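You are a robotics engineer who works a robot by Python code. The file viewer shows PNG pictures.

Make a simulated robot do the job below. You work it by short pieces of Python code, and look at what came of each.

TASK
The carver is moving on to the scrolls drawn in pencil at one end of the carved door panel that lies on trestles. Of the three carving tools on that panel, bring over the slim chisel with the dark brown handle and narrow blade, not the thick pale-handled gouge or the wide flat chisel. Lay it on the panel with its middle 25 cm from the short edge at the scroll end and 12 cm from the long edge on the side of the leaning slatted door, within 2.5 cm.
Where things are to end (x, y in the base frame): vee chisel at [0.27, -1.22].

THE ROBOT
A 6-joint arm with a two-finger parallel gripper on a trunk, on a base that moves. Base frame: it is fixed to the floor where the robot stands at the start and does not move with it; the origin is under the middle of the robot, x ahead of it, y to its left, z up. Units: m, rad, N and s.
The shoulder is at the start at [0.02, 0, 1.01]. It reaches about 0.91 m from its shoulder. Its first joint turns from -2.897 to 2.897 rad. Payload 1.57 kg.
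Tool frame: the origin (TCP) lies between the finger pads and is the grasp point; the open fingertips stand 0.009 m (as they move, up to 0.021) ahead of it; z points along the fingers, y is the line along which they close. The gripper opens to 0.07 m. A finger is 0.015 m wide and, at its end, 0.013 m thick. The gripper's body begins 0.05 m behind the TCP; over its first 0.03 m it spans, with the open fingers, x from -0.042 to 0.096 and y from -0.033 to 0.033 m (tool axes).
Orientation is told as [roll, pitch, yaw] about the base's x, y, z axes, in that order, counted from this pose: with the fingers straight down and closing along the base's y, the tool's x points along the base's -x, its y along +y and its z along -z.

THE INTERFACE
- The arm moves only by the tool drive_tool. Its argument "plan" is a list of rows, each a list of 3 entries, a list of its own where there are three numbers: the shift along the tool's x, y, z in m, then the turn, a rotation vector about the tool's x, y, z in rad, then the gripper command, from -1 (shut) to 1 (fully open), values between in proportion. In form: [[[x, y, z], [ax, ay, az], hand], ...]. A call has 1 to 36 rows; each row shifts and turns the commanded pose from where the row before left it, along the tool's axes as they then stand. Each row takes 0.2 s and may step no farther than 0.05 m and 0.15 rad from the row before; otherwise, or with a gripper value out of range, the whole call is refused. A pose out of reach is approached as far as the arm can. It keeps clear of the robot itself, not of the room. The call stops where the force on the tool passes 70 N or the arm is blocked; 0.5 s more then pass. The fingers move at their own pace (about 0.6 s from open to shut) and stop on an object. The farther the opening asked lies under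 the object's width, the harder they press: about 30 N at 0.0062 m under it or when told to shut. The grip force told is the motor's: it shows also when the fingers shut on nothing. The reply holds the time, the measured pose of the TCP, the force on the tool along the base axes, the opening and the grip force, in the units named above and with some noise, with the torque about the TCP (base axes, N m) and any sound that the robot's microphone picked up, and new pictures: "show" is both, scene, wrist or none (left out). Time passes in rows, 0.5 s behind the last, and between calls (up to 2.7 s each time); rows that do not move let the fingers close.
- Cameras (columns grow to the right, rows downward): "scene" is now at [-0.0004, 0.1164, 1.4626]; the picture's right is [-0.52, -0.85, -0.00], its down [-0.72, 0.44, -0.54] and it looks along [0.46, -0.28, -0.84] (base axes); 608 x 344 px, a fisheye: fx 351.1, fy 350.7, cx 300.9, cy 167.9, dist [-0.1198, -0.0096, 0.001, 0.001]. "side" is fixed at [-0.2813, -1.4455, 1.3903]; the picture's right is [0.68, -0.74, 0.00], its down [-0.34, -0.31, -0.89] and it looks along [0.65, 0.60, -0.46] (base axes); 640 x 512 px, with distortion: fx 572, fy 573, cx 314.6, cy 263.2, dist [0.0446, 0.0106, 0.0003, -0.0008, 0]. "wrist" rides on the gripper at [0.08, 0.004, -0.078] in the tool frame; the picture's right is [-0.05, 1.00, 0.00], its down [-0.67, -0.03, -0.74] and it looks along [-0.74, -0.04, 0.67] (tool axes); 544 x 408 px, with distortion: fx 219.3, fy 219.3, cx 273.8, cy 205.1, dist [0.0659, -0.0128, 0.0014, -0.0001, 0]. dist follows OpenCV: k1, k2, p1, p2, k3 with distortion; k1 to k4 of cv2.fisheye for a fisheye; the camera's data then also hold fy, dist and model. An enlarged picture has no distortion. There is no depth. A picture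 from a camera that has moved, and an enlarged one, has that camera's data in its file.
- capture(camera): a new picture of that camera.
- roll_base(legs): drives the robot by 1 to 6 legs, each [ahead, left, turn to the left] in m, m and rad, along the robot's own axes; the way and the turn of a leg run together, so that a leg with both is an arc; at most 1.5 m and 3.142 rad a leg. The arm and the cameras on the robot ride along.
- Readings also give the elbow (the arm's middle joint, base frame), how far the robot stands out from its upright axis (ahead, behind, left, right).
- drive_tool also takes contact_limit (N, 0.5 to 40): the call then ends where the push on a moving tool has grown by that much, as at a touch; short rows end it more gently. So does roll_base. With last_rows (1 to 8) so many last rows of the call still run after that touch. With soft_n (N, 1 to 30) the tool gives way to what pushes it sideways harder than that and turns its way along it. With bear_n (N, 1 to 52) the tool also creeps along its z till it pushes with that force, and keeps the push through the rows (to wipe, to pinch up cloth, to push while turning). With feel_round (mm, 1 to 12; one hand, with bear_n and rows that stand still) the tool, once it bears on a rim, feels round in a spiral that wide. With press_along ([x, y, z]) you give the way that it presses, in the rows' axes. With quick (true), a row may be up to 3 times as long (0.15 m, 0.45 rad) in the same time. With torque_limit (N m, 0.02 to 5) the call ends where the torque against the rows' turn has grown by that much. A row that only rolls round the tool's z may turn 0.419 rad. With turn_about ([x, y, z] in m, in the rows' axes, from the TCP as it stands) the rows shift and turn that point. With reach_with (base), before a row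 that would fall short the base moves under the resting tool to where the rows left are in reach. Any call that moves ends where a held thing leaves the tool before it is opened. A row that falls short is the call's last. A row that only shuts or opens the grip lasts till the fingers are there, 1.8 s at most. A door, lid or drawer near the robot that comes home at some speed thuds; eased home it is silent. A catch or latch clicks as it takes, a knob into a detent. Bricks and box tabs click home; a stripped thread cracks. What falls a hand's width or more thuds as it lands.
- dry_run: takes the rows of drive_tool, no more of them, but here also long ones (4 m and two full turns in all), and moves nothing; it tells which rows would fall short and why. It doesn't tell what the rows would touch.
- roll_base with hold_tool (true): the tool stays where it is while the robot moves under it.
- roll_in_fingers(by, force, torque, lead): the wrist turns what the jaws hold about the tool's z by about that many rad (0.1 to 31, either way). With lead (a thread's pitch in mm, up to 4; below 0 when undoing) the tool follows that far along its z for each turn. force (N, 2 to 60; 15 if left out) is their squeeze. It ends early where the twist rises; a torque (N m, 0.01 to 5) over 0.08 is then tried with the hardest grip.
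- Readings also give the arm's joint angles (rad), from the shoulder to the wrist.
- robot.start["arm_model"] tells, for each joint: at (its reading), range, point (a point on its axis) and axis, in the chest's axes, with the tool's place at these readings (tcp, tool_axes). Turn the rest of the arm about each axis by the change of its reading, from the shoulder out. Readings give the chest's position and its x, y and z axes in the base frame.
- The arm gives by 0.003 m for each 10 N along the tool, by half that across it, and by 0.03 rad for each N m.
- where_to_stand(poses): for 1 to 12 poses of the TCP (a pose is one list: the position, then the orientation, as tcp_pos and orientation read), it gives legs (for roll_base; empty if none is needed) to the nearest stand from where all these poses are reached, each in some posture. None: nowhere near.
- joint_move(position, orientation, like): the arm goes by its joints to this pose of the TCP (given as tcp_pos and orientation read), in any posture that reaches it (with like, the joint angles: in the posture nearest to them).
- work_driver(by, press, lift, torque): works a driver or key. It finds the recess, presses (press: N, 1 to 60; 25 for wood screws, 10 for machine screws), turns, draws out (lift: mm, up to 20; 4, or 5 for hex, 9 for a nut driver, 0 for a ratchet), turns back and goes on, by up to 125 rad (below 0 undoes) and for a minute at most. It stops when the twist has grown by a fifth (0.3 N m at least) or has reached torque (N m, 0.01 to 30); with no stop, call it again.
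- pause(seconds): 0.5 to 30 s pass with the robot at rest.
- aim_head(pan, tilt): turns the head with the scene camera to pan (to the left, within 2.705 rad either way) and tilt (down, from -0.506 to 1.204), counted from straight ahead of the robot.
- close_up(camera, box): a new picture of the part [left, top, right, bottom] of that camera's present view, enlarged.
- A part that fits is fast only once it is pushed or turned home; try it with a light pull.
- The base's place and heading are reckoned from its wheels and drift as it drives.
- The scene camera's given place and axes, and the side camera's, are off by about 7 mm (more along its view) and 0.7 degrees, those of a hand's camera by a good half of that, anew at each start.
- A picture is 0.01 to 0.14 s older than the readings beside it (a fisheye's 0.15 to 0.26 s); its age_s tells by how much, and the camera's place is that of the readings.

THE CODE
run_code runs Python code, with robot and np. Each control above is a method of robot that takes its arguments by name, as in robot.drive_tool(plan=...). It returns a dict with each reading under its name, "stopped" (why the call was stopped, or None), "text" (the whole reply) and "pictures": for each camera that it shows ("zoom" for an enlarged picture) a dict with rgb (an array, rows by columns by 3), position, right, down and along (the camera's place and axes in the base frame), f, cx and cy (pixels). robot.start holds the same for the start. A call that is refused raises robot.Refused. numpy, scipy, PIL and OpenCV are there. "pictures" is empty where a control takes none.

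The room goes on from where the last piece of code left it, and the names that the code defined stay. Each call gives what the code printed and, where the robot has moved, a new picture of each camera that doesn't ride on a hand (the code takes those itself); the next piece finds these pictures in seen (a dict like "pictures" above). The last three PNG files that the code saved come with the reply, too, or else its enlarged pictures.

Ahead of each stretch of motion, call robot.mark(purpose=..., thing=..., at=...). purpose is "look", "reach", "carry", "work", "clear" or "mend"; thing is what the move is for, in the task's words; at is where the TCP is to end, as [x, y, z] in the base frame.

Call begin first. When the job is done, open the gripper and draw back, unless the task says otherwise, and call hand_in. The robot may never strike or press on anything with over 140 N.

Request:
begin()

```text
The code runs in /workdir/runs/start0.
clock: 0.0
tcp_pos: [0.3679, 0.0102, 1.1143]
orientation: [0.0, -0.003, -0.001]
contact_force: [0.9, 0.8, -0.2]
torque: [-0.04, 0.0, 0.03]
finger_gap: 0.0696
grasp_force: 0.1
joint angles: [-0.026, -0.112, 0.0, 1.983, 0.0, 1.271, 0.026]
elbow: [0.0179, 0.0028, 1.3748]
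robot x, y, heading: [0.0035, -0.0011, 0.003]
stands out: [0.41, 0.346, 0.315, 0.315]
chest position: [-0.0024, 0.0013, 1.0094]
chest axes: [[1.0, 0.0, 0.0023], [0.0, 1.0, -0.0007], [-0.0023, 0.0007, 1.0]]
head pan, tilt: [-0.548, 1.005]
at 0 s; pictures: scene, side
```

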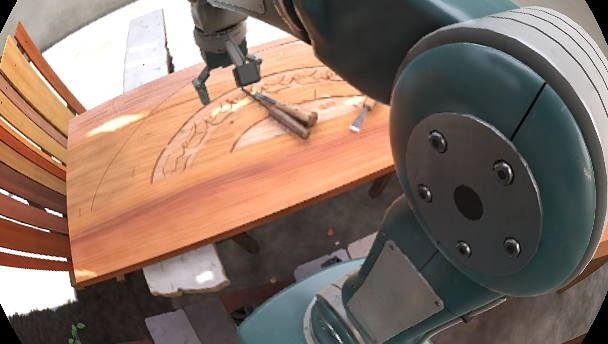

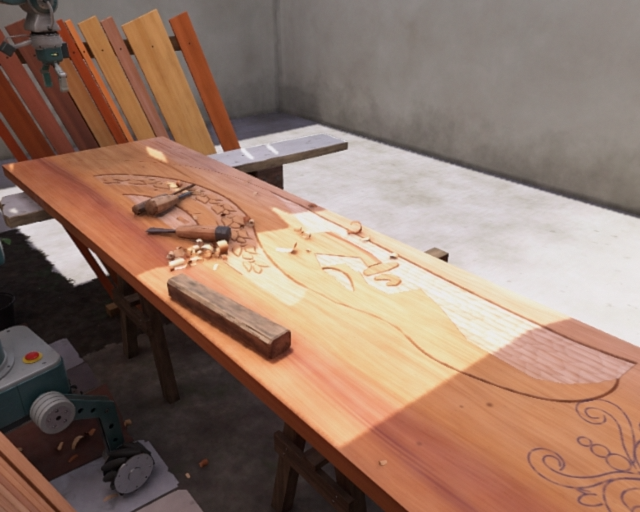

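```python
print(robot.start.keys())
for k,v in robot.start.items():
    if k not in('pictures',): print(k, v)
for c,p in robot.start['pictures'].items():
    print(c,{k:v for k,v in p.items() if k!='rgb'})
from PIL import Image
z1=robot.close_up(camera='side',box=[110,160,270,288])
z2=robot.close_up(camera='scene',box=[225,65,385,155])
Image.fromarray(z1['pictures']['zoom']['rgb']).save('z1.png')
Image.fromarray(z2['pictures']['zoom']['rgb']).save('z2.png')
for z in (z1,z2):
    print({k:(v if k!='rgb' else v.shape) for k,v in z['pictures']['zoom'].items()})
```

```text
dict_keys(['stopped', 'text', 'clock', 'tcp_pos', 'orientation', 'contact_force', 'torque', 'finger_gap', 'grasp_force', 'joint angles', 'elbow', 'robot x, y, heading', 'stands out', 'chest position', 'chest axes', 'head pan, tilt', 'pictures', 'arm_model'])
stopped None
text clock: 0.0
tcp_pos: [0.3679, 0.0102, 1.1143]
orientation: [0.0, -0.003, -0.001]
contact_force: [0.9, 0.8, -0.2]
torque: [-0.04, 0.0, 0.03]
finger_gap: 0.0696
grasp_force: 0.1
joint angles: [-0.026, -0.112, 0.0, 1.983, 0.0, 1.271, 0.026]
elbow: [0.0179, 0.0028, 1.3748]
robot x, y, heading: [0.0035, -0.0011, 0.003]
stands out: [0.41, 0.346, 0.315, 0.315]
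chest position: [-0.0024, 0.0013, 1.0094]
chest axes: [[1.0, 0.0, 0.0023], [0.0, 1.0, -0.0007], [-0.0023, 0.0007, 1.0]]
head pan, tilt: [-0.548, 1.005]
clock 0.0
tcp_pos [0.3679, 0.0102, 1.1143]
orientation [0.0, -0.003, -0.001]
contact_force [0.9, 0.8, -0.2]
torque [-0.04, 0.0, 0.03]
finger_gap 0.0696
grasp_force 0.1
joint angles [-0.026, -0.112, 0.0, 1.983, 0.0, 1.271, 0.026]
elbow [0.0179, 0.0028, 1.3748]
robot x, y, heading [0.0035, -0.0011, 0.003]
stands out [0.41, 0.346, 0.315, 0.315]
chest position [-0.0024, 0.0013, 1.0094]
chest axes [[1.0, 0.0, 0.0023], [0.0, 1.0, -0.0007], [-0.0023, 0.0007, 1.0]]
head pan, tilt [-0.548, 1.005]
arm_model {'at': [-0.0267, -0.11135, 0.0, 1.98287, 0.0, 1.27112, 0.0267], 'range': [[-2.86234, 2.86234], [-1.46608, 2.05949], [0.0, 0.0], [0.03491, 2.56563], [-2.86234, 2.86234], [-2.00713, 2.00713], [-3.00197, 3.00197]], 'point': [[0.0219, -0.0006, -0.1672], [0.0223, -0.0007, 0.0003], [0.0105, -0.0011, 0.1083], [0.0207, -0.001, 0.3645], [0.1413, 0.0022, 0.3666], [0.3734, 0.0084, 0.2939], [0.3732, 0.0085, 0.2239]], 'axis': [[-0.0023, 0.0007, -1.0], [-0.0267, 0.9996, 0.0008], [0.0, 0.0, 0.0], [-0.0267, 0.9996, 0.0008], [0.9541, 0.0258, -0.2985], [-0.0267, 0.9996, 0.0008], [-0.0035, 0.0007, -1.0]], 'slides': [False, False, False, False, False, False, False], 'tcp': [0.3728, 0.0086, 0.1028], 'tool_axes': [[-1.0, 0.0, 0.0035], [0.0, 1.0, 0.0007], [-0.0035, 0.0007, -1.0]]}
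scene {'position': array([-4.0000e-04,  1.1640e-01,  1.4626e+00]), 'right': array([-5.206e-01, -8.538e-01, -6.000e-04]), 'down': array([-0.7194,  0.439 , -0.5382]), 'along': array([ 0.4598, -0.2798, -0.8428]), 'f': 351.1, 'cx': 300.9, 'cy': 167.9, 'fy': 350.7, 'dist': array([-0.1198, -0.0096,  0.001 ,  0.001 ]), 'model': 'fisheye', 'age_s': 0.256}
wrist {'position': array([0.2863, 0.0145, 1.1923]), 'right': array([ 5.170e-02,  9.987e-01, -7.000e-04]), 'down': array([ 0.6654, -0.0339,  0.7457]), 'along': array([ 0.7446, -0.039 , -0.6663]), 'f': 219.3, 'cx': 273.8, 'cy': 205.1, 'fy': 219.3, 'dist': array([ 0.0659, -0.0128,  0.0014, -0.0001,  0.    ]), 'model': 'radial', 'age_s': 0.037}
side {'position': array([-0.2813, -1.4455,  1.3903]), 'right': array([ 0.6779, -0.7352,  0.    ]), 'down': array([-0.3407, -0.3141, -0.8862]), 'along': array([ 0.6515,  0.6007, -0.4634]), 'f': 572.0, 'cx': 314.6, 'cy': 263.2, 'fy': 573.0, 'dist': array([ 0.0446,  0.0106,  0.0003, -0.0008,  0.    ]), 'model': 'radial', 'age_s': 0.073}
{'position': array([-0.2813, -1.4455,  1.3903]), 'right': array([ 0.6779, -0.7352,  0.    ]), 'down': array([-0.3407, -0.3141, -0.8862]), 'along': array([ 0.6515,  0.6007, -0.4634]), 'f': 2295.4, 'cx': 816.8, 'cy': 412.5, 'age_s': 0.073, 'rgb': (512, 640, 3)}
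{'position': array([-4.0000e-04,  1.1640e-01,  1.4626e+00]), 'right': array([-5.206e-01, -8.538e-01, -6.000e-04]), 'down': array([-0.7194,  0.439 , -0.5382]), 'along': array([ 0.4598, -0.2798, -0.8428]), 'f': 1247.3, 'cx': 287.3, 'cy': 522.8, 'age_s': 0.256, 'rgb': (608, 608, 3)}
at 0 s; pictures: z1.png, z2.png
```

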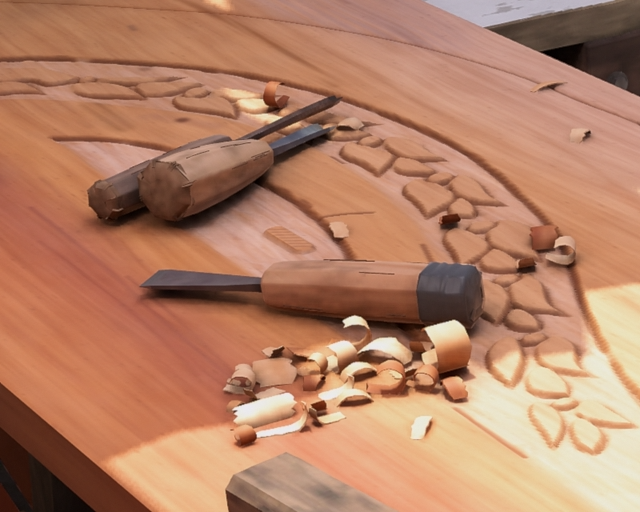

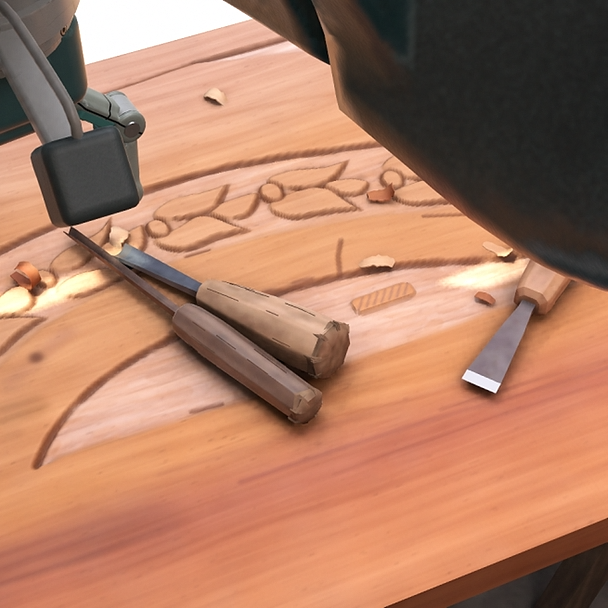

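```python
import cv2
def ray(p,u,v):
    fx=p['f'];fy=p.get('fy',fx)
    K=np.array([[fx,0,p['cx']],[0,fy,p['cy']],[0,0,1.]])
    pt=np.array([[[u,v]]],float)
    if p.get('model')=='fisheye': x,y=cv2.fisheye.undistortPoints(pt,K,np.array(p['dist'],float))[0,0]
    elif 'dist' in p: x,y=cv2.undistortPoints(pt,K,np.array(p['dist'],float))[0,0]
    else: x,y=(u-p['cx'])/fx,(v-p['cy'])/fy
    d=x*np.array(p['right'])+y*np.array(p['down'])+np.array(p['along'])
    return np.array(p['position'],float),d/np.linalg.norm(d)
def onz(p,u,v,z):
    o,d=ray(p,u,v); return o+d*(z-o[2])/d[2]
def tri(*obs):
    A=np.zeros((3,3));b=np.zeros(3);rs=[ray(*o) for o in obs]
    for o,d in rs:
        M=np.eye(3)-np.outer(d,d);A+=M;b+=M@o
    X=np.linalg.solve(A,b)
    return X,[float(np.linalg.norm(np.cross(X-o,d))) for o,d in rs]
def proj(p,X):
    X=np.atleast_2d(X)-np.array(p['position'])
    c=np.stack([X@np.array(p['right']),X@np.array(p['down']),X@np.array(p['along'])],1)
    fx=p['f'];fy=p.get('fy',fx)
    K=np.array([[fx,0,p['cx']],[0,fy,p['cy']],[0,0,1.]])
    if p.get('model')=='fisheye': return cv2.fisheye.projectPoints(c[None],np.zeros(3),np.zeros(3),K,np.array(p['dist'],float))[0][0]
    return cv2.projectPoints(c,np.zeros(3),np.zeros(3),K,np.array(p.get('dist',np.zeros(5)),float))[0][:,0]
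def save(p,n,s=1):
    im=Image.fromarray(p['rgb'])
    if s!=1: im=im.resize((int(im.width*s),int(im.height*s)),Image.LANCZOS)
    im.save(n)
np.set_printoptions(precision=4,suppress=True)
Z1=z1['pictures']['zoom'];Z2=z2['pictures']['zoom']
print('tip',tri((Z1,338,98),(Z2,68,230)))
print('butt',tri((Z1,99,201),(Z2,308,406)))
print('gouge butt',tri((Z1,162,191),(Z2,334,350)))
print('flat corner',tri((Z1,140,286),(Z2,496,392)),tri((Z1,158,271),(Z2,462,378)))
S=robot.start['pictures']
print('corner near',tri((S['side'],3,166),(S['scene'],75,283)))
print('corner far',tri((S['side'],163,137),(S['scene'],70,117)))
save(S['wrist'],'w.png',2)
a=robot.close_up(camera='side',box=[480,360,640,512]); save(a['pictures']['zoom'],'a.png')
b=robot.close_up(camera='side',box=[120,170,210,230]); save(b['pictures']['zoom'],'b.png')
```

```text
tip (array([ 0.6591, -0.0966,  0.81  ]), [0.002394065553851421, 0.002394065553851237])
butt (array([ 0.4234, -0.157 ,  0.8174]), [0.0013494738050049344, 0.0013494738050048903])
gouge butt (array([ 0.4488, -0.1929,  0.8264]), [0.0016714802397878035, 0.0016714802397877347])
flat corner (array([ 0.3757, -0.2752,  0.8078]), [0.0026893958907130274, 0.002689395890713201]) (array([ 0.397 , -0.2627,  0.8075]), [0.002159022223038217, 0.0021590222230381266])
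corner near (array([0.3684, 0.5315, 0.7944]), [0.0017801088102496056, 0.0017801088102495399])
corner far (array([0.9193, 0.443 , 0.804 ]), [0.003837585214299745, 0.0038375852142997413])
at 0 s; pictures: w.png, a.png, b.png
```

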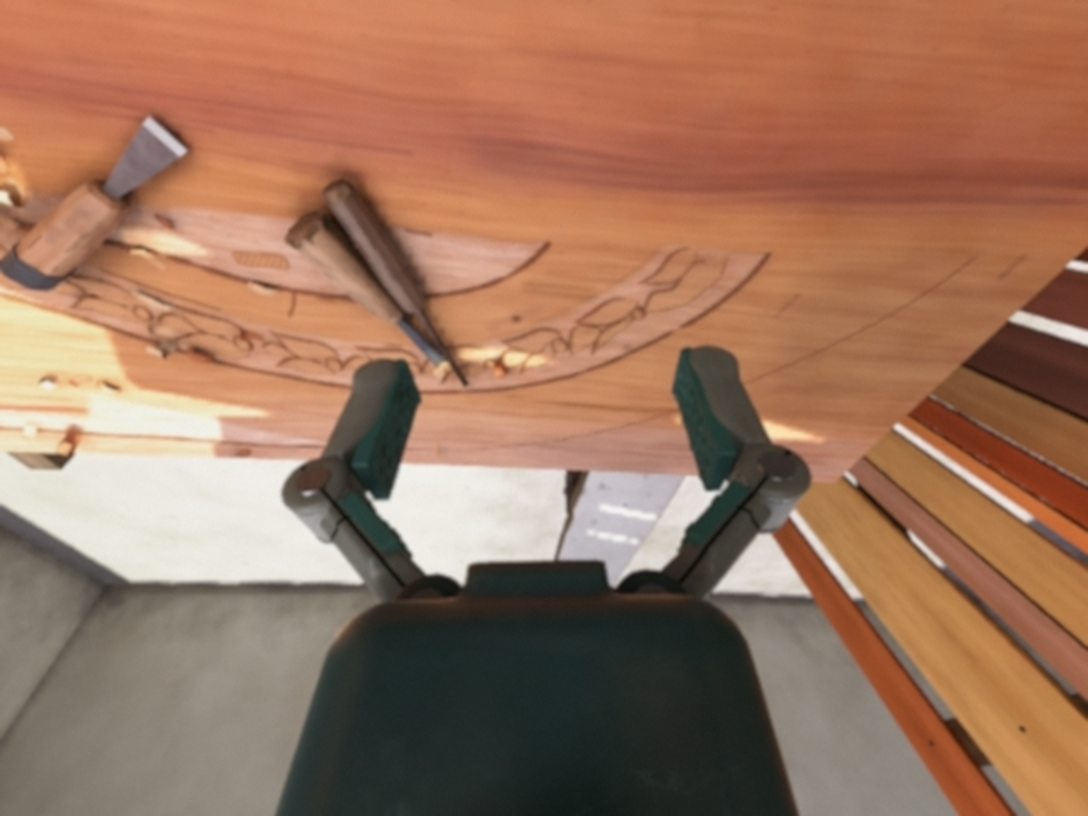

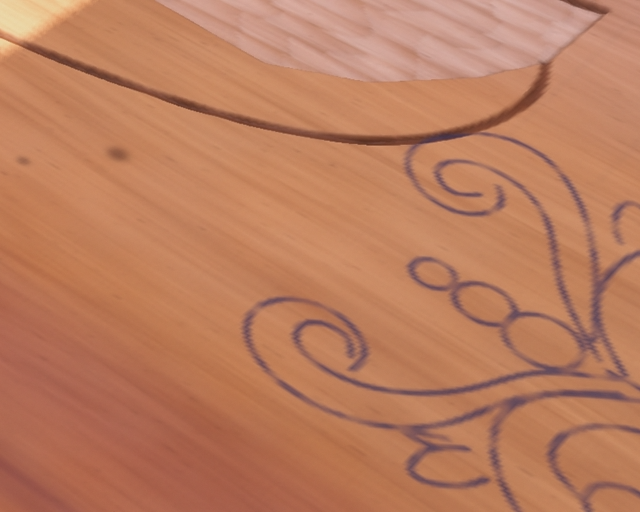

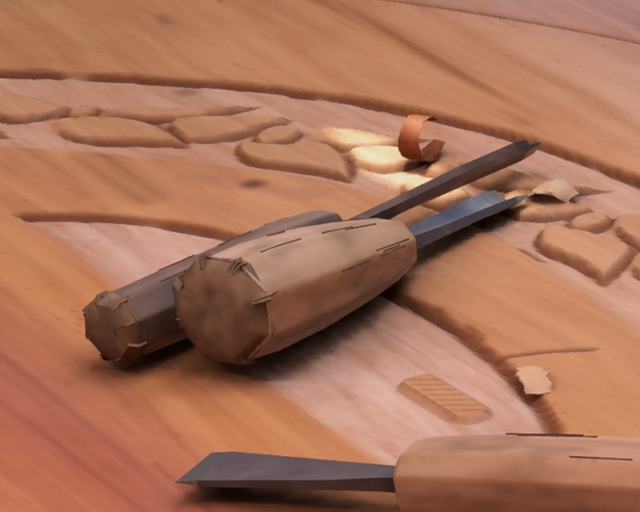

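```python
def ortho(p,x0,x1,y0,y1,z,res,grid=0.05):
    # picture: up = +x, left = +y
    xs=np.arange(x1,x0,-res);ys=np.arange(y1,y0,-res)
    Y,X=np.meshgrid(ys,xs)
    P=np.stack([X.ravel(),Y.ravel(),np.full(X.size,z)],1)
    uv=proj(p,P).astype(np.float32)
    dd=P-np.array(p['position']); c=(dd@np.array(p['along']))/np.linalg.norm(dd,axis=1)
    uv[c<0.35]=-10
    uv=uv.reshape(X.shape+(2,))
    im=cv2.remap(p['rgb'],uv[...,0],uv[...,1],cv2.INTER_CUBIC).copy()
    if grid:
        ov=im.copy()
        for g in np.arange(np.ceil(x0/grid)*grid,x1,grid):
            r=int(round((x1-g)/res));cv2.line(ov,(0,r),(im.shape[1],r),(0,255,255),1)
        for g in np.arange(np.ceil(y0/grid)*grid,y1,grid):
            r=int(round((y1-g)/res));cv2.line(ov,(r,0),(r,im.shape[0]),(0,255,255),1)
        im=cv2.addWeighted(ov,.35,im,.65,0)
        for g in np.arange(np.ceil(x0/grid)*grid,x1,grid):
            r=int(round((x1-g)/res));cv2.putText(im,'%.2f'%g,(2,r-2),0,.38,(0,255,0),1)
        for g in np.arange(np.ceil(y0/grid)*grid,y1,grid):
            r=int(round((y1-g)/res));cv2.putText(im,'%.2f'%g,(r+2,12),0,.38,(0,255,0),1)
    return im
Image.fromarray(ortho(S['side'],-0.5,1.1,-1.6,0.7,0.80,0.002,0.1)).save('o1.png')
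c=robot.close_up(camera='scene',box=[235,75,325,150]);C=c['pictures']['zoom']
Image.fromarray(ortho(C,0.38,0.70,-0.26,-0.04,0.815,0.0004,0.02)).save('o2.png')
w=robot.close_up(camera='wrist',box=[120,80,270,200]);W=w['pictures']['zoom']
Image.fromarray(ortho(W,0.38,0.70,-0.26,-0.04,0.815,0.0004,0.02)).save('o3.png')
```

```text
at 0 s; pictures: o1.png, o2.png, o3.png
```

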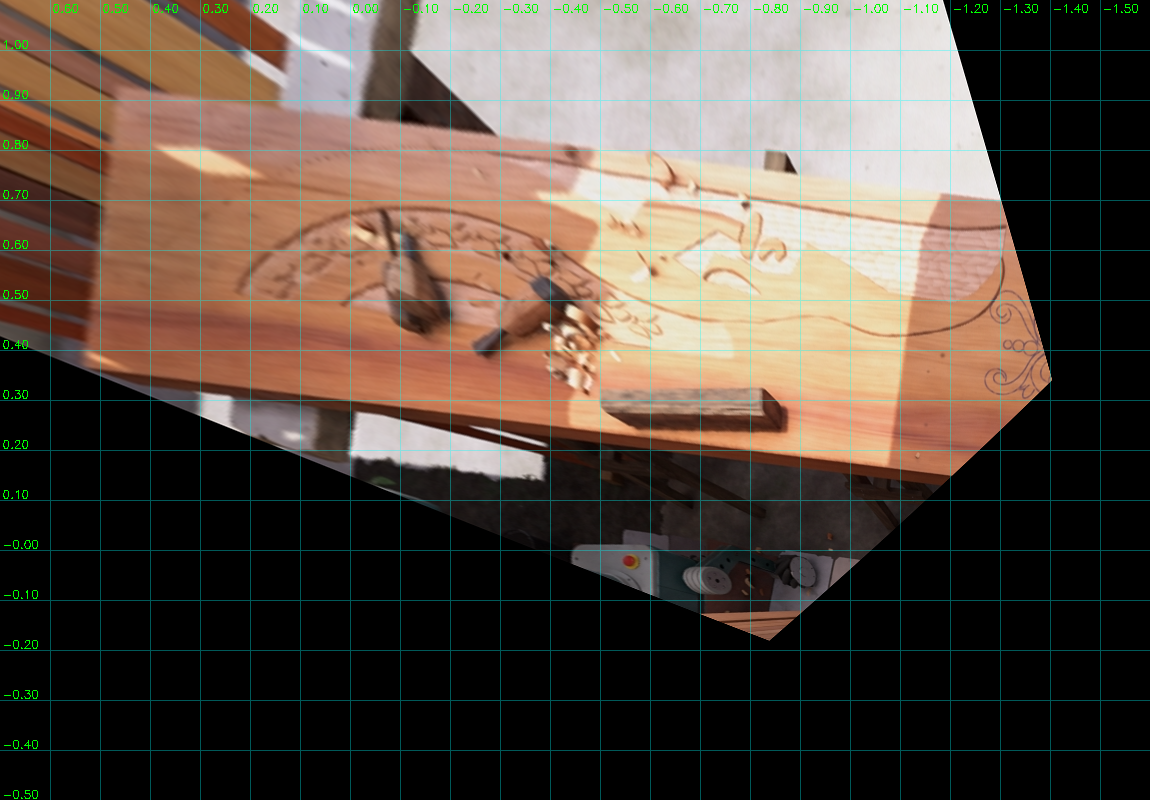

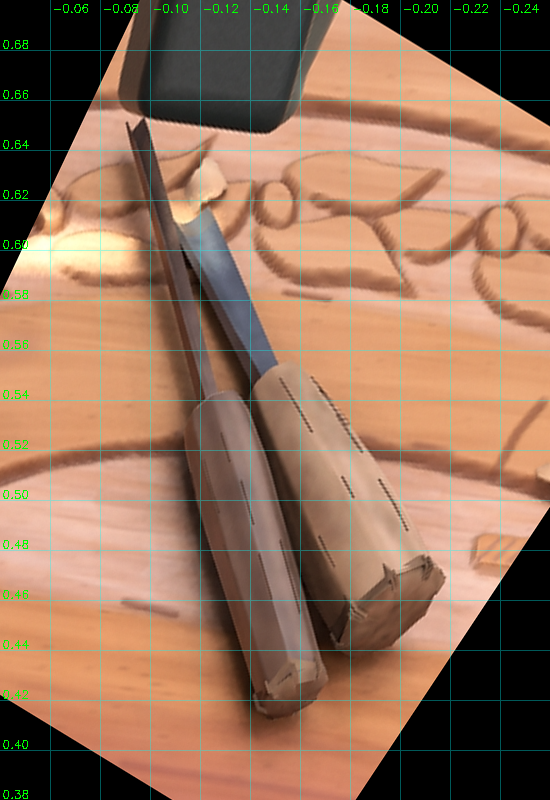

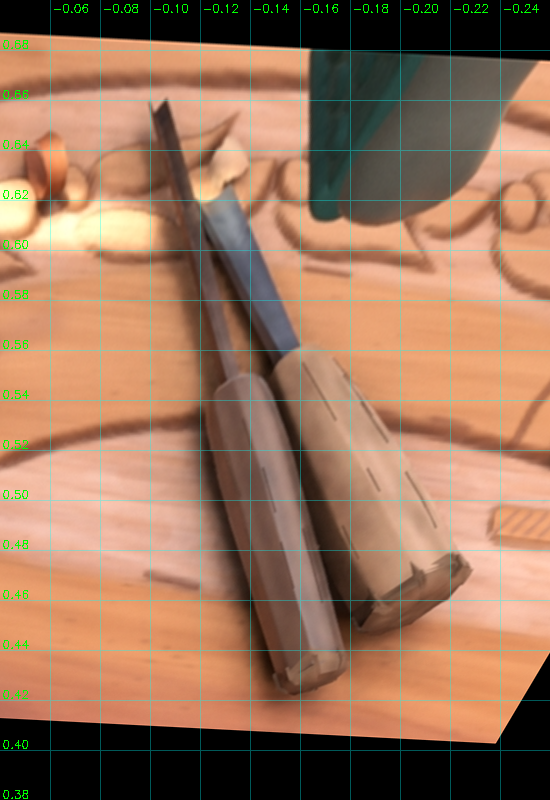

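```python
from scipy.spatial.transform import Rotation as Rot, Slerp
R0=np.diag([-1.,1,-1])
def Rof(o): return Rot.from_euler('xyz',o).as_matrix()@R0
def hand(g): return float(np.clip(g/0.035-1,-1,1))
def rows_from(poses,p,R):
    rows=[]
    for q,Q,h in poses:
        rows.append([list(map(float,R.T@(q-p))),list(map(float,Rot.from_matrix(R.T@Q).as_rotvec())),float(h)])
        p,R=q,Q
    return rows
def line(p,R,q,Q,h0,h1,n,ease=True):
    sl=Slerp([0,1],Rot.from_matrix([R,Q]));out=[]
    for i in range(1,n+1):
        t=i/n; s=(1-np.cos(np.pi*t))/2 if ease else t
        out.append((p+(q-p)*s,sl(min(s,1.0)).as_matrix(),h0+(h1-h0)*s))
    return out
def brief(r):
    print({k:r[k] for k in ('stopped','clock','tcp_pos','orientation','contact_force','torque','finger_gap','grasp_force','joint angles','elbow','robot x, y, heading','stands out') if k in r})
p=np.array(robot.start['tcp_pos']);R=Rof(robot.start['orientation'])
q=np.array([0.453,-0.155,0.885]);Q=Rof([0,0,0.255])
rows=rows_from(line(p,R,q,Q,1,hand(0.04),11),p,R)
print(robot.dry_run(plan=rows)['text'])
robot.mark(purpose='reach',thing='slim chisel with the dark brown handle',at=[0.453,-0.155,0.817])
r1=robot.drive_tool(plan=rows,show='wrist');print(r1['text'])
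W1=robot.capture(camera='wrist')['pictures']['wrist'];save(W1,'w1.png',2)
W1z=robot.close_up(camera='wrist',box=[180,60,360,260])['pictures']['zoom'];save(W1z,'w1z.png',2)
```

```text
every row is in reach
clock: 3.3
tcp_pos: [0.4533, -0.1559, 0.8836]
orientation: [0.001, -0.003, 0.254]
contact_force: [0.1, 0.0, 0.2]
torque: [0.02, 0.03, -0.01]
finger_gap: 0.0407
grasp_force: 0.0
joint angles: [0.346, 0.463, 0.0, 1.951, 0.002, 0.73, -0.602]
elbow: [0.2026, -0.0667, 1.3156]
joints allow a turn about the tool's z of: [3.491, -2.269]
robot x, y, heading: [0.0035, -0.0011, 0.003]
stands out: [0.51, 0.346, 0.315, 0.315]
chest position: [-0.0023, 0.0001, 1.0098]
chest axes: [[1.0, 0.0, 0.0017], [0.0, 1.0, -0.0001], [-0.0017, 0.0001, 1.0]]
head pan, tilt: [-0.548, 1.005]
at 3 s; pictures: scene, side, w1.png, w1z.png
```

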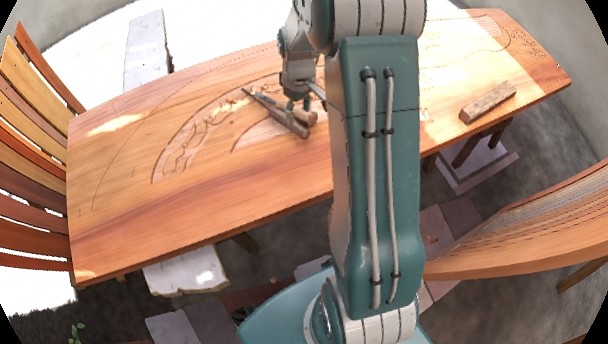

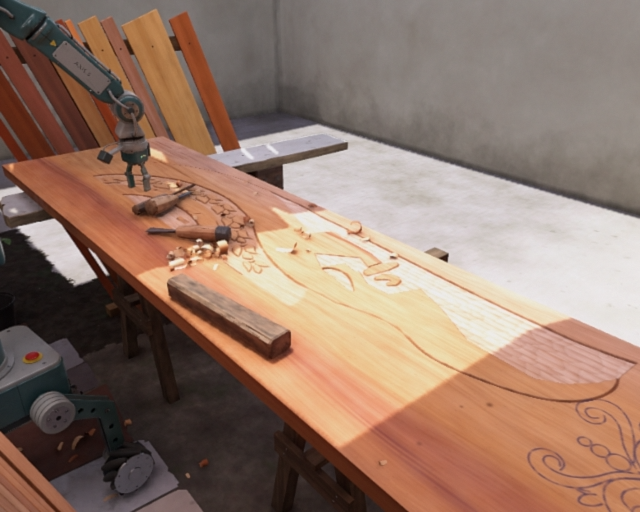

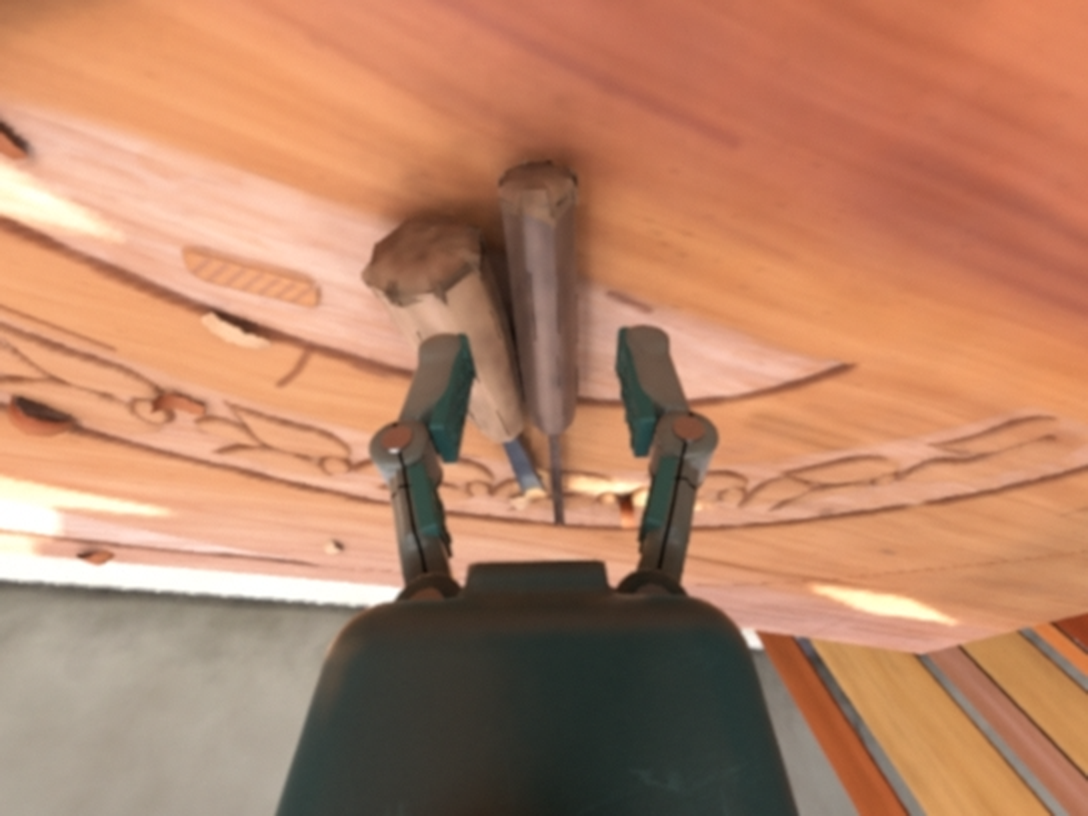

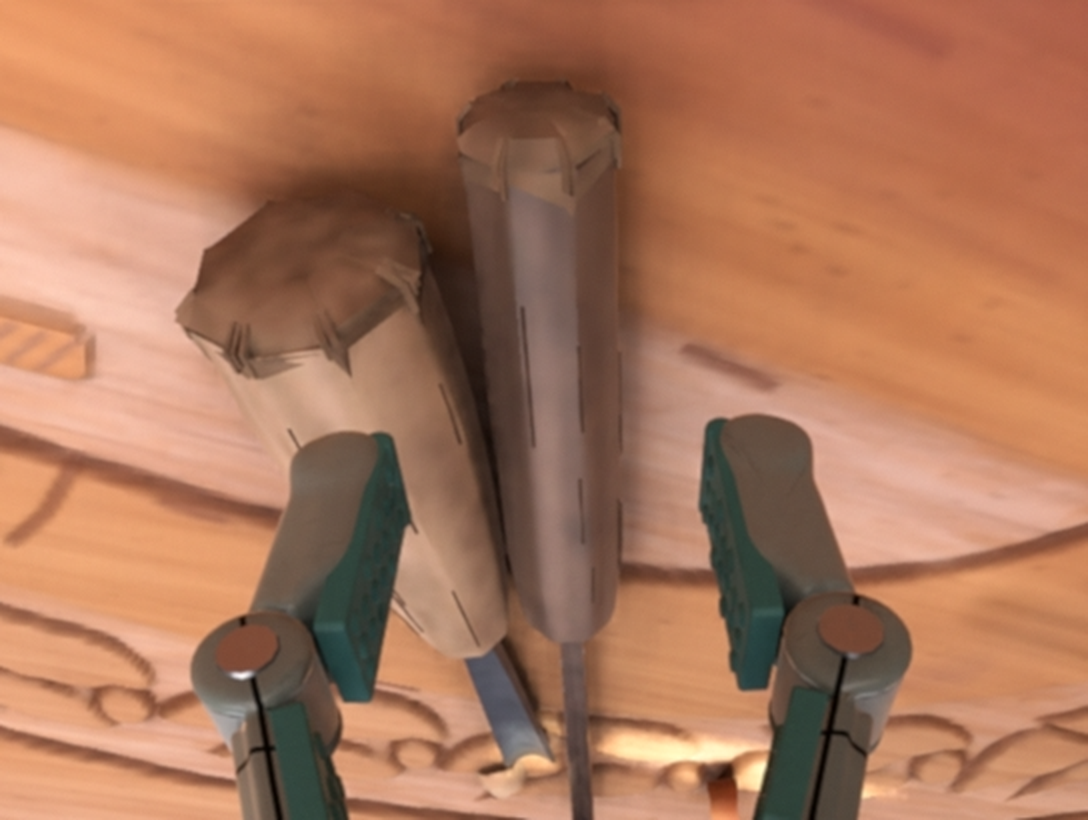

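```python
W0=S['wrist']
print({k:v for k,v in W1z.items() if k!='rgb'})
Image.fromarray(ortho(W1z,0.40,0.58,-0.24,-0.10,0.817,0.0002,0.01)).save('o1.png')
Wb=robot.close_up(camera='wrist',box=[200,70,310,160])['pictures']['zoom'];save(Wb,'wb.png',2)
# panel features, two wrist views
print('arc corner',tri((W0,549/2,243/2),(W1,854/2,366/2)))
print('hatch',tri((W0,261/2,261/2),(W1,252/2,277/2)))
print('tip',tri((W0,465/2,384/2),(W1,560/2,523/2)))
print('butt',tri((W0,335/2,187/2),(W1,538/2,178/2)))
print('corner side/scene',tri((Z1,52,138),(Z2,36,468)),'hatch',tri((Z1,289,240),(Z2,383,298)))
print('corner side/w1',tri((Z1,52,138),(W1,854/2,366/2)),'hatch',tri((Z1,289,240),(W1,252/2,277/2)))
sz=robot.close_up(camera='side',box=[100,140,200,220])['pictures']['zoom'];save(sz,'sz.png',1.5)
print(proj(sz,r1['tcp_pos'])*1.5, proj(W1z,r1['tcp_pos'])*2)
```

```text
{'position': array([ 0.3751, -0.1715,  0.9629]), 'right': array([-0.2   ,  0.9798,  0.0029]), 'down': array([0.6522, 0.131 , 0.7467]), 'along': array([ 0.7312,  0.1512, -0.6652]), 'f': 457.1, 'cx': 279.5, 'cy': 295.7, 'age_s': 0.03}
arc corner (array([0.4907, 0.0049, 0.801 ]), [0.0008736553938715614, 0.0008736553938714373])
hatch (array([ 0.4949, -0.2663,  0.8044]), [0.0003558394958382503, 0.00035583949583824497])
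tip (array([ 0.6562, -0.1049,  0.8139]), [0.0003110093207904967, 0.0003110093207905076])
butt (array([ 0.4276, -0.1631,  0.8198]), [0.0010312543220224312, 0.001031254322022463])
corner side/scene (array([0.4863, 0.0127, 0.7988]), [0.0027535567354710646, 0.002753556735471029]) hatch (array([ 0.4929, -0.2635,  0.7976]), [0.0027439123962745685, 0.002743912396274426])
corner side/w1 (array([0.4857, 0.001 , 0.8051]), [0.0028833331154640082, 0.0028833331154640195]) hatch (array([ 0.4946, -0.2666,  0.8016]), [0.0016653383828722941, 0.0016653383828723744])
[[388.5535 416.3989]] [[554.2365 541.1859]]
at 3 s; pictures: o1.png, wb.png, sz.png
```

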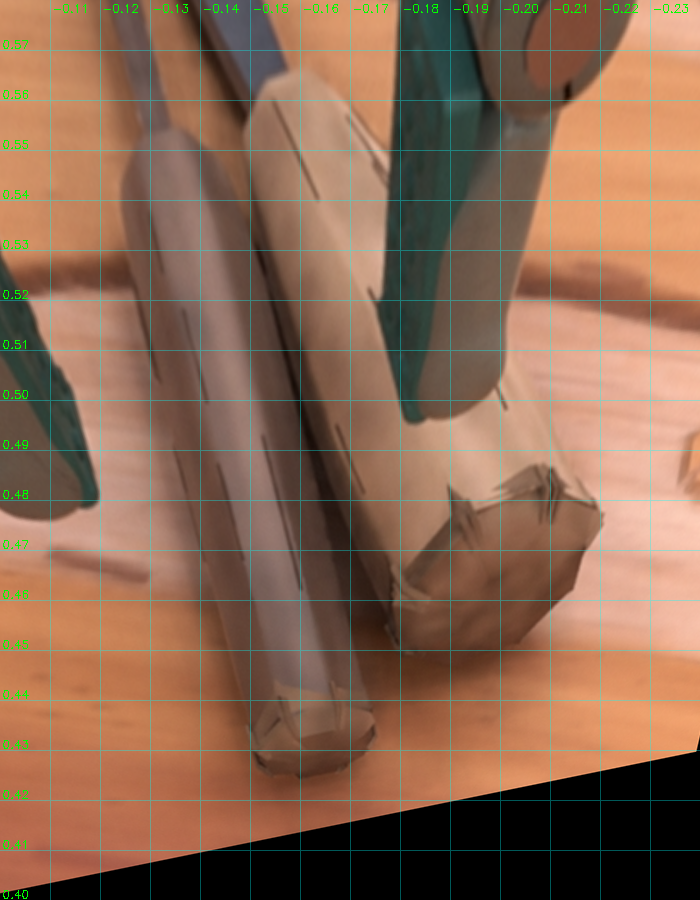

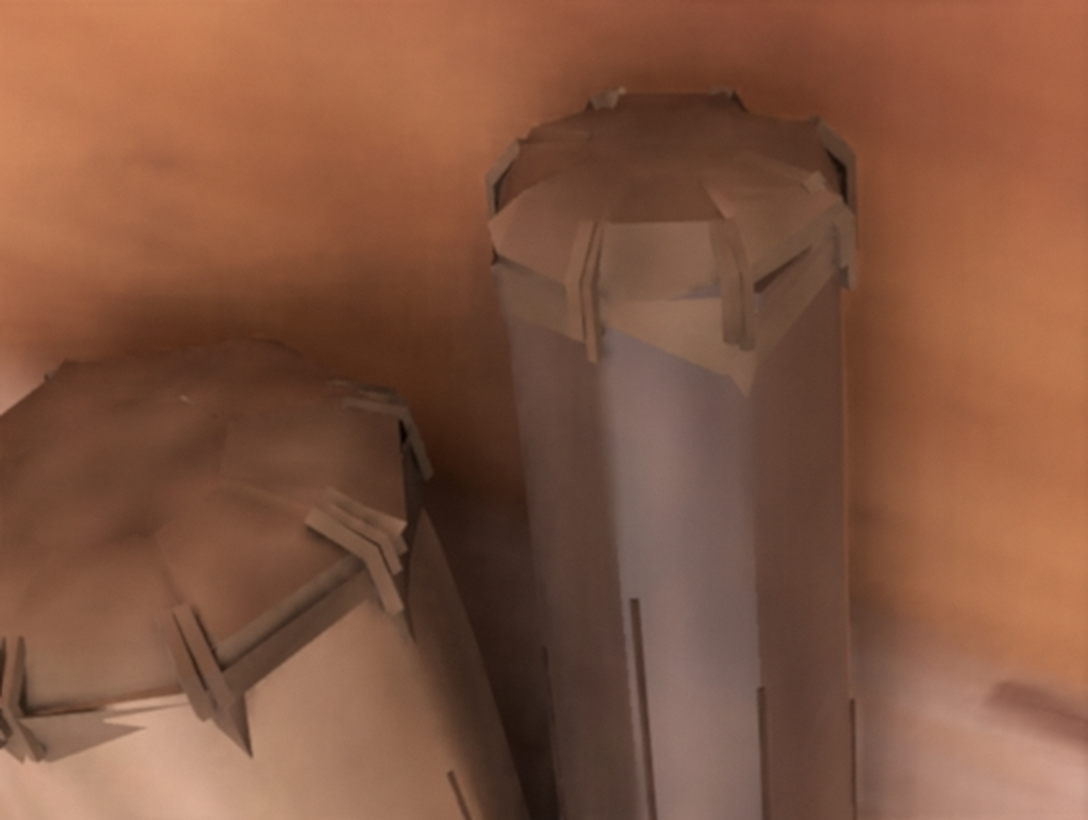

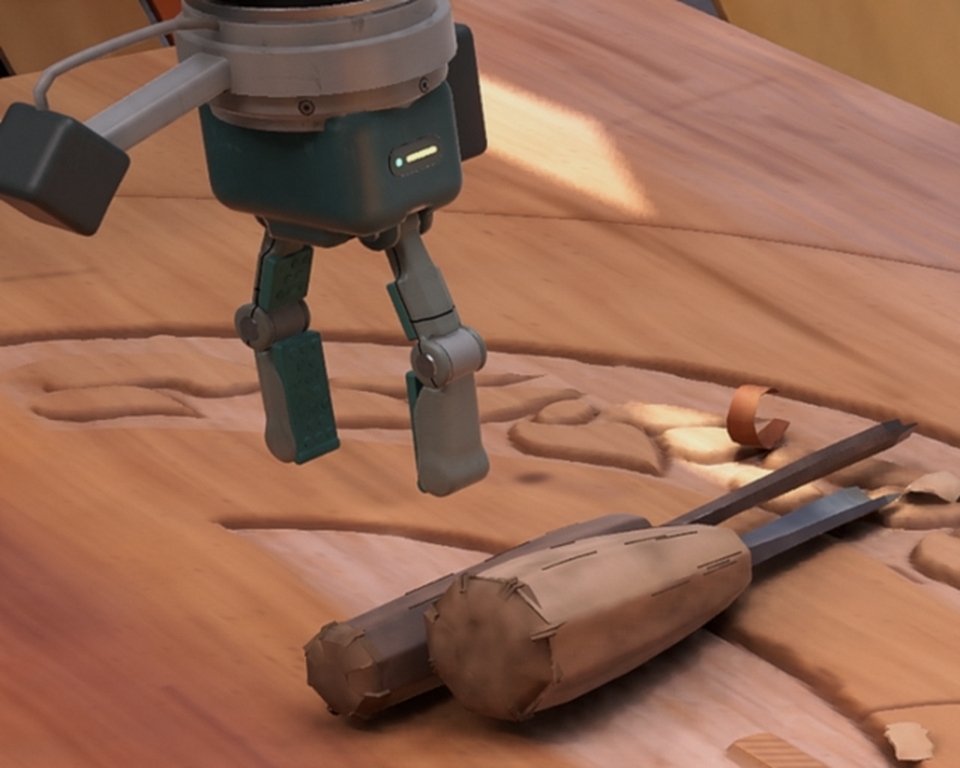

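```python
Wf=robot.close_up(camera='wrist',box=[200,150,345,240])['pictures']['zoom']
Rt=Rof(r1['orientation']);pt=np.array(r1['tcp_pos'])
im=cv2.resize(Wf['rgb'],None,fx=2.5,fy=2.5,interpolation=cv2.INTER_CUBIC)
for sx in(-1,1):
  for sy in(-1,1):
    for z in (0.018,-0.012):
        u=(proj(Wf,pt+Rt@np.array([sx*.0075,sy*.0202,z]))[0]+.5)*2.5-.5
        print(sx,sy,z,u)
        cv2.circle(im,tuple(int(round(v)) for v in u),4,(255,255,0) if sx>0 else (255,0,255),1)
Image.fromarray(im).save('wf.png')
sz=robot.close_up(camera='side',box=[115,160,175,220])['pictures']['zoom']
im=cv2.resize(sz['rgb'],None,fx=2,fy=2,interpolation=cv2.INTER_CUBIC)
for sx in(-1,1):
  for sy in(-1,1):
    for z in (0.018,-0.012):
        u=(proj(sz,pt+Rt@np.array([sx*.0075,sy*.0202,z]))[0]+.5)*2-.5
        print(sx,sy,z,u)
        cv2.circle(im,tuple(int(round(v)) for v in u),4,(255,255,0) if sx>0 else (255,0,255),1)
Image.fromarray(im).save('sz.png')
```

```text
-1 -1 0.018 [368.6445 388.0491]
-1 -1 -0.012 [311.1011 766.6922]
-1 1 0.018 [1012.0895  361.8798]
-1 1 -0.012 [1071.8308  741.0559]
1 -1 0.018 [324.7705 194.2649]
1 -1 -0.012 [251.9424 576.3685]
1 1 0.018 [1028.4996  163.0949]
1 1 -0.012 [1098.4012  544.8242]
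-1 -1 0.018 [716.7618 518.5127]
-1 -1 -0.012 [690.0304 330.7086]
-1 1 0.018 [516.6737 474.8044]
-1 1 -0.012 [488.3739 288.707 ]
1 -1 0.018 [647.6836 549.5718]
1 -1 -0.012 [620.0812 360.5666]
1 1 0.018 [446.8103 505.173 ]
1 1 -0.012 [417.6296 317.8951]
at 3 s; pictures: wf.png, sz.png
```

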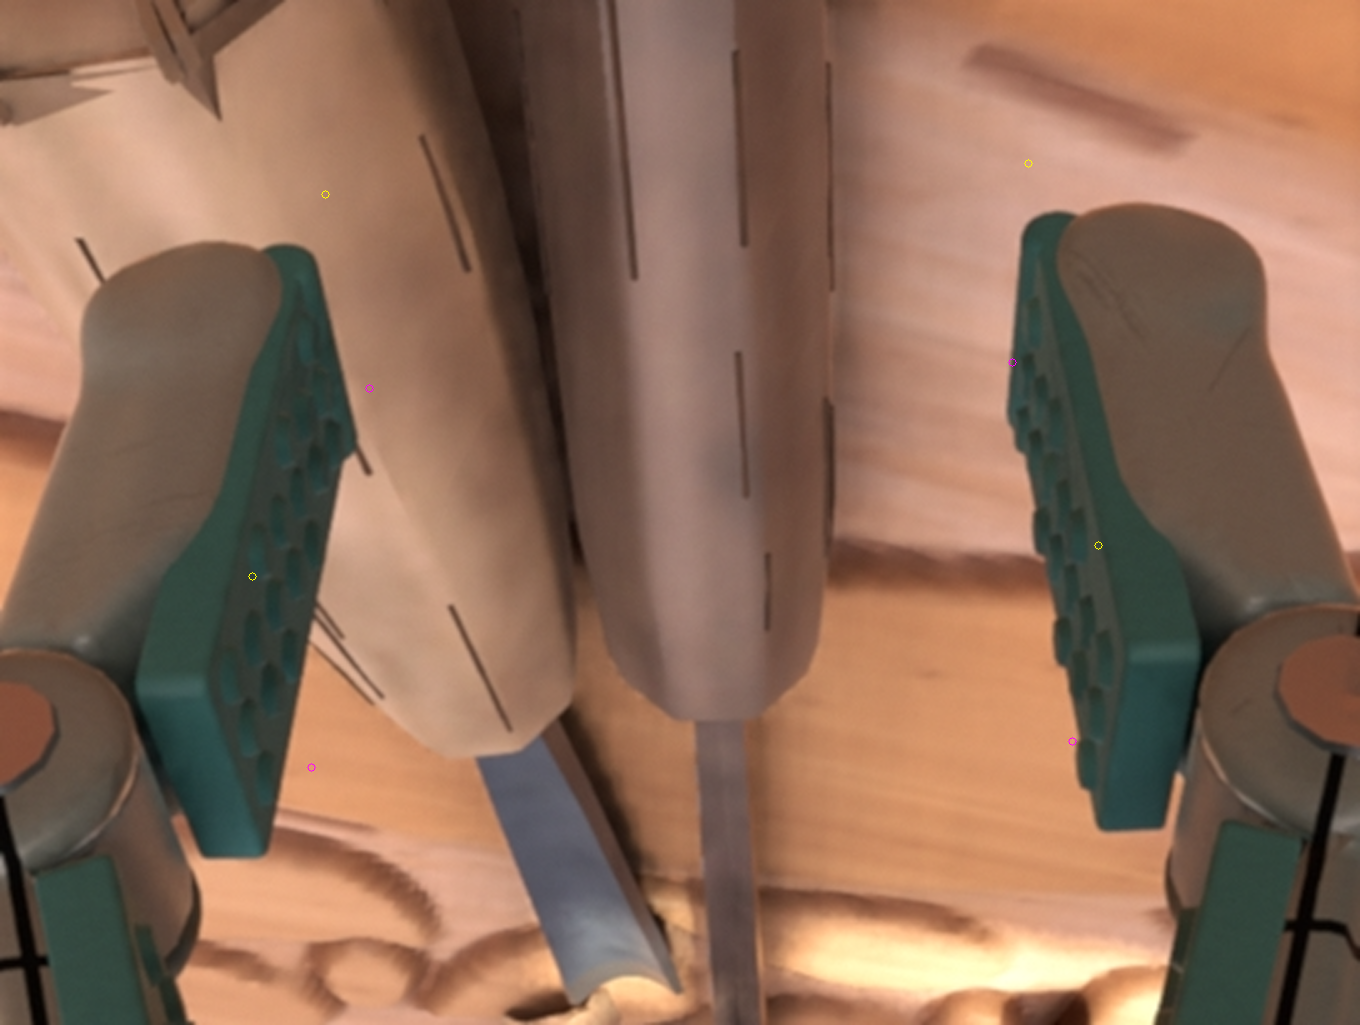

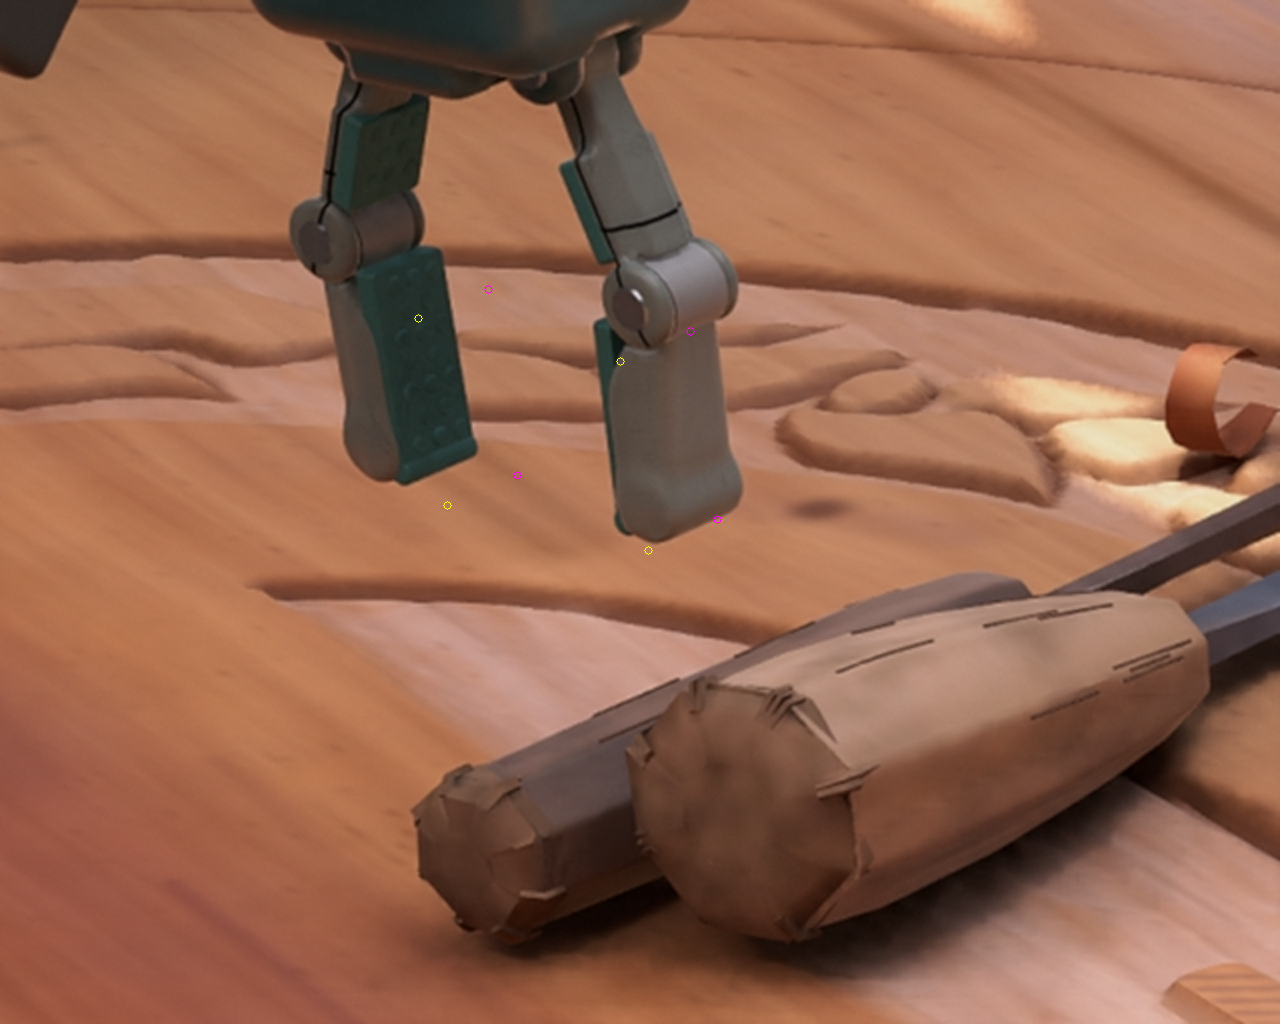

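```python
SC=robot.capture(camera='scene')['pictures']['scene'];SD=seen['side']
save(SC,'sc.png',2.2)
A=robot.close_up(camera='side',box=[0,250,400,512])['pictures']['zoom'];save(A,'a.png',2)
Image.fromarray(ortho(SC,-0.8,1.0,-1.8,0.7,0.802,0.002,0.1)).save('o1.png')
```

```text
at 3 s; pictures: sc.png, a.png, o1.png
```

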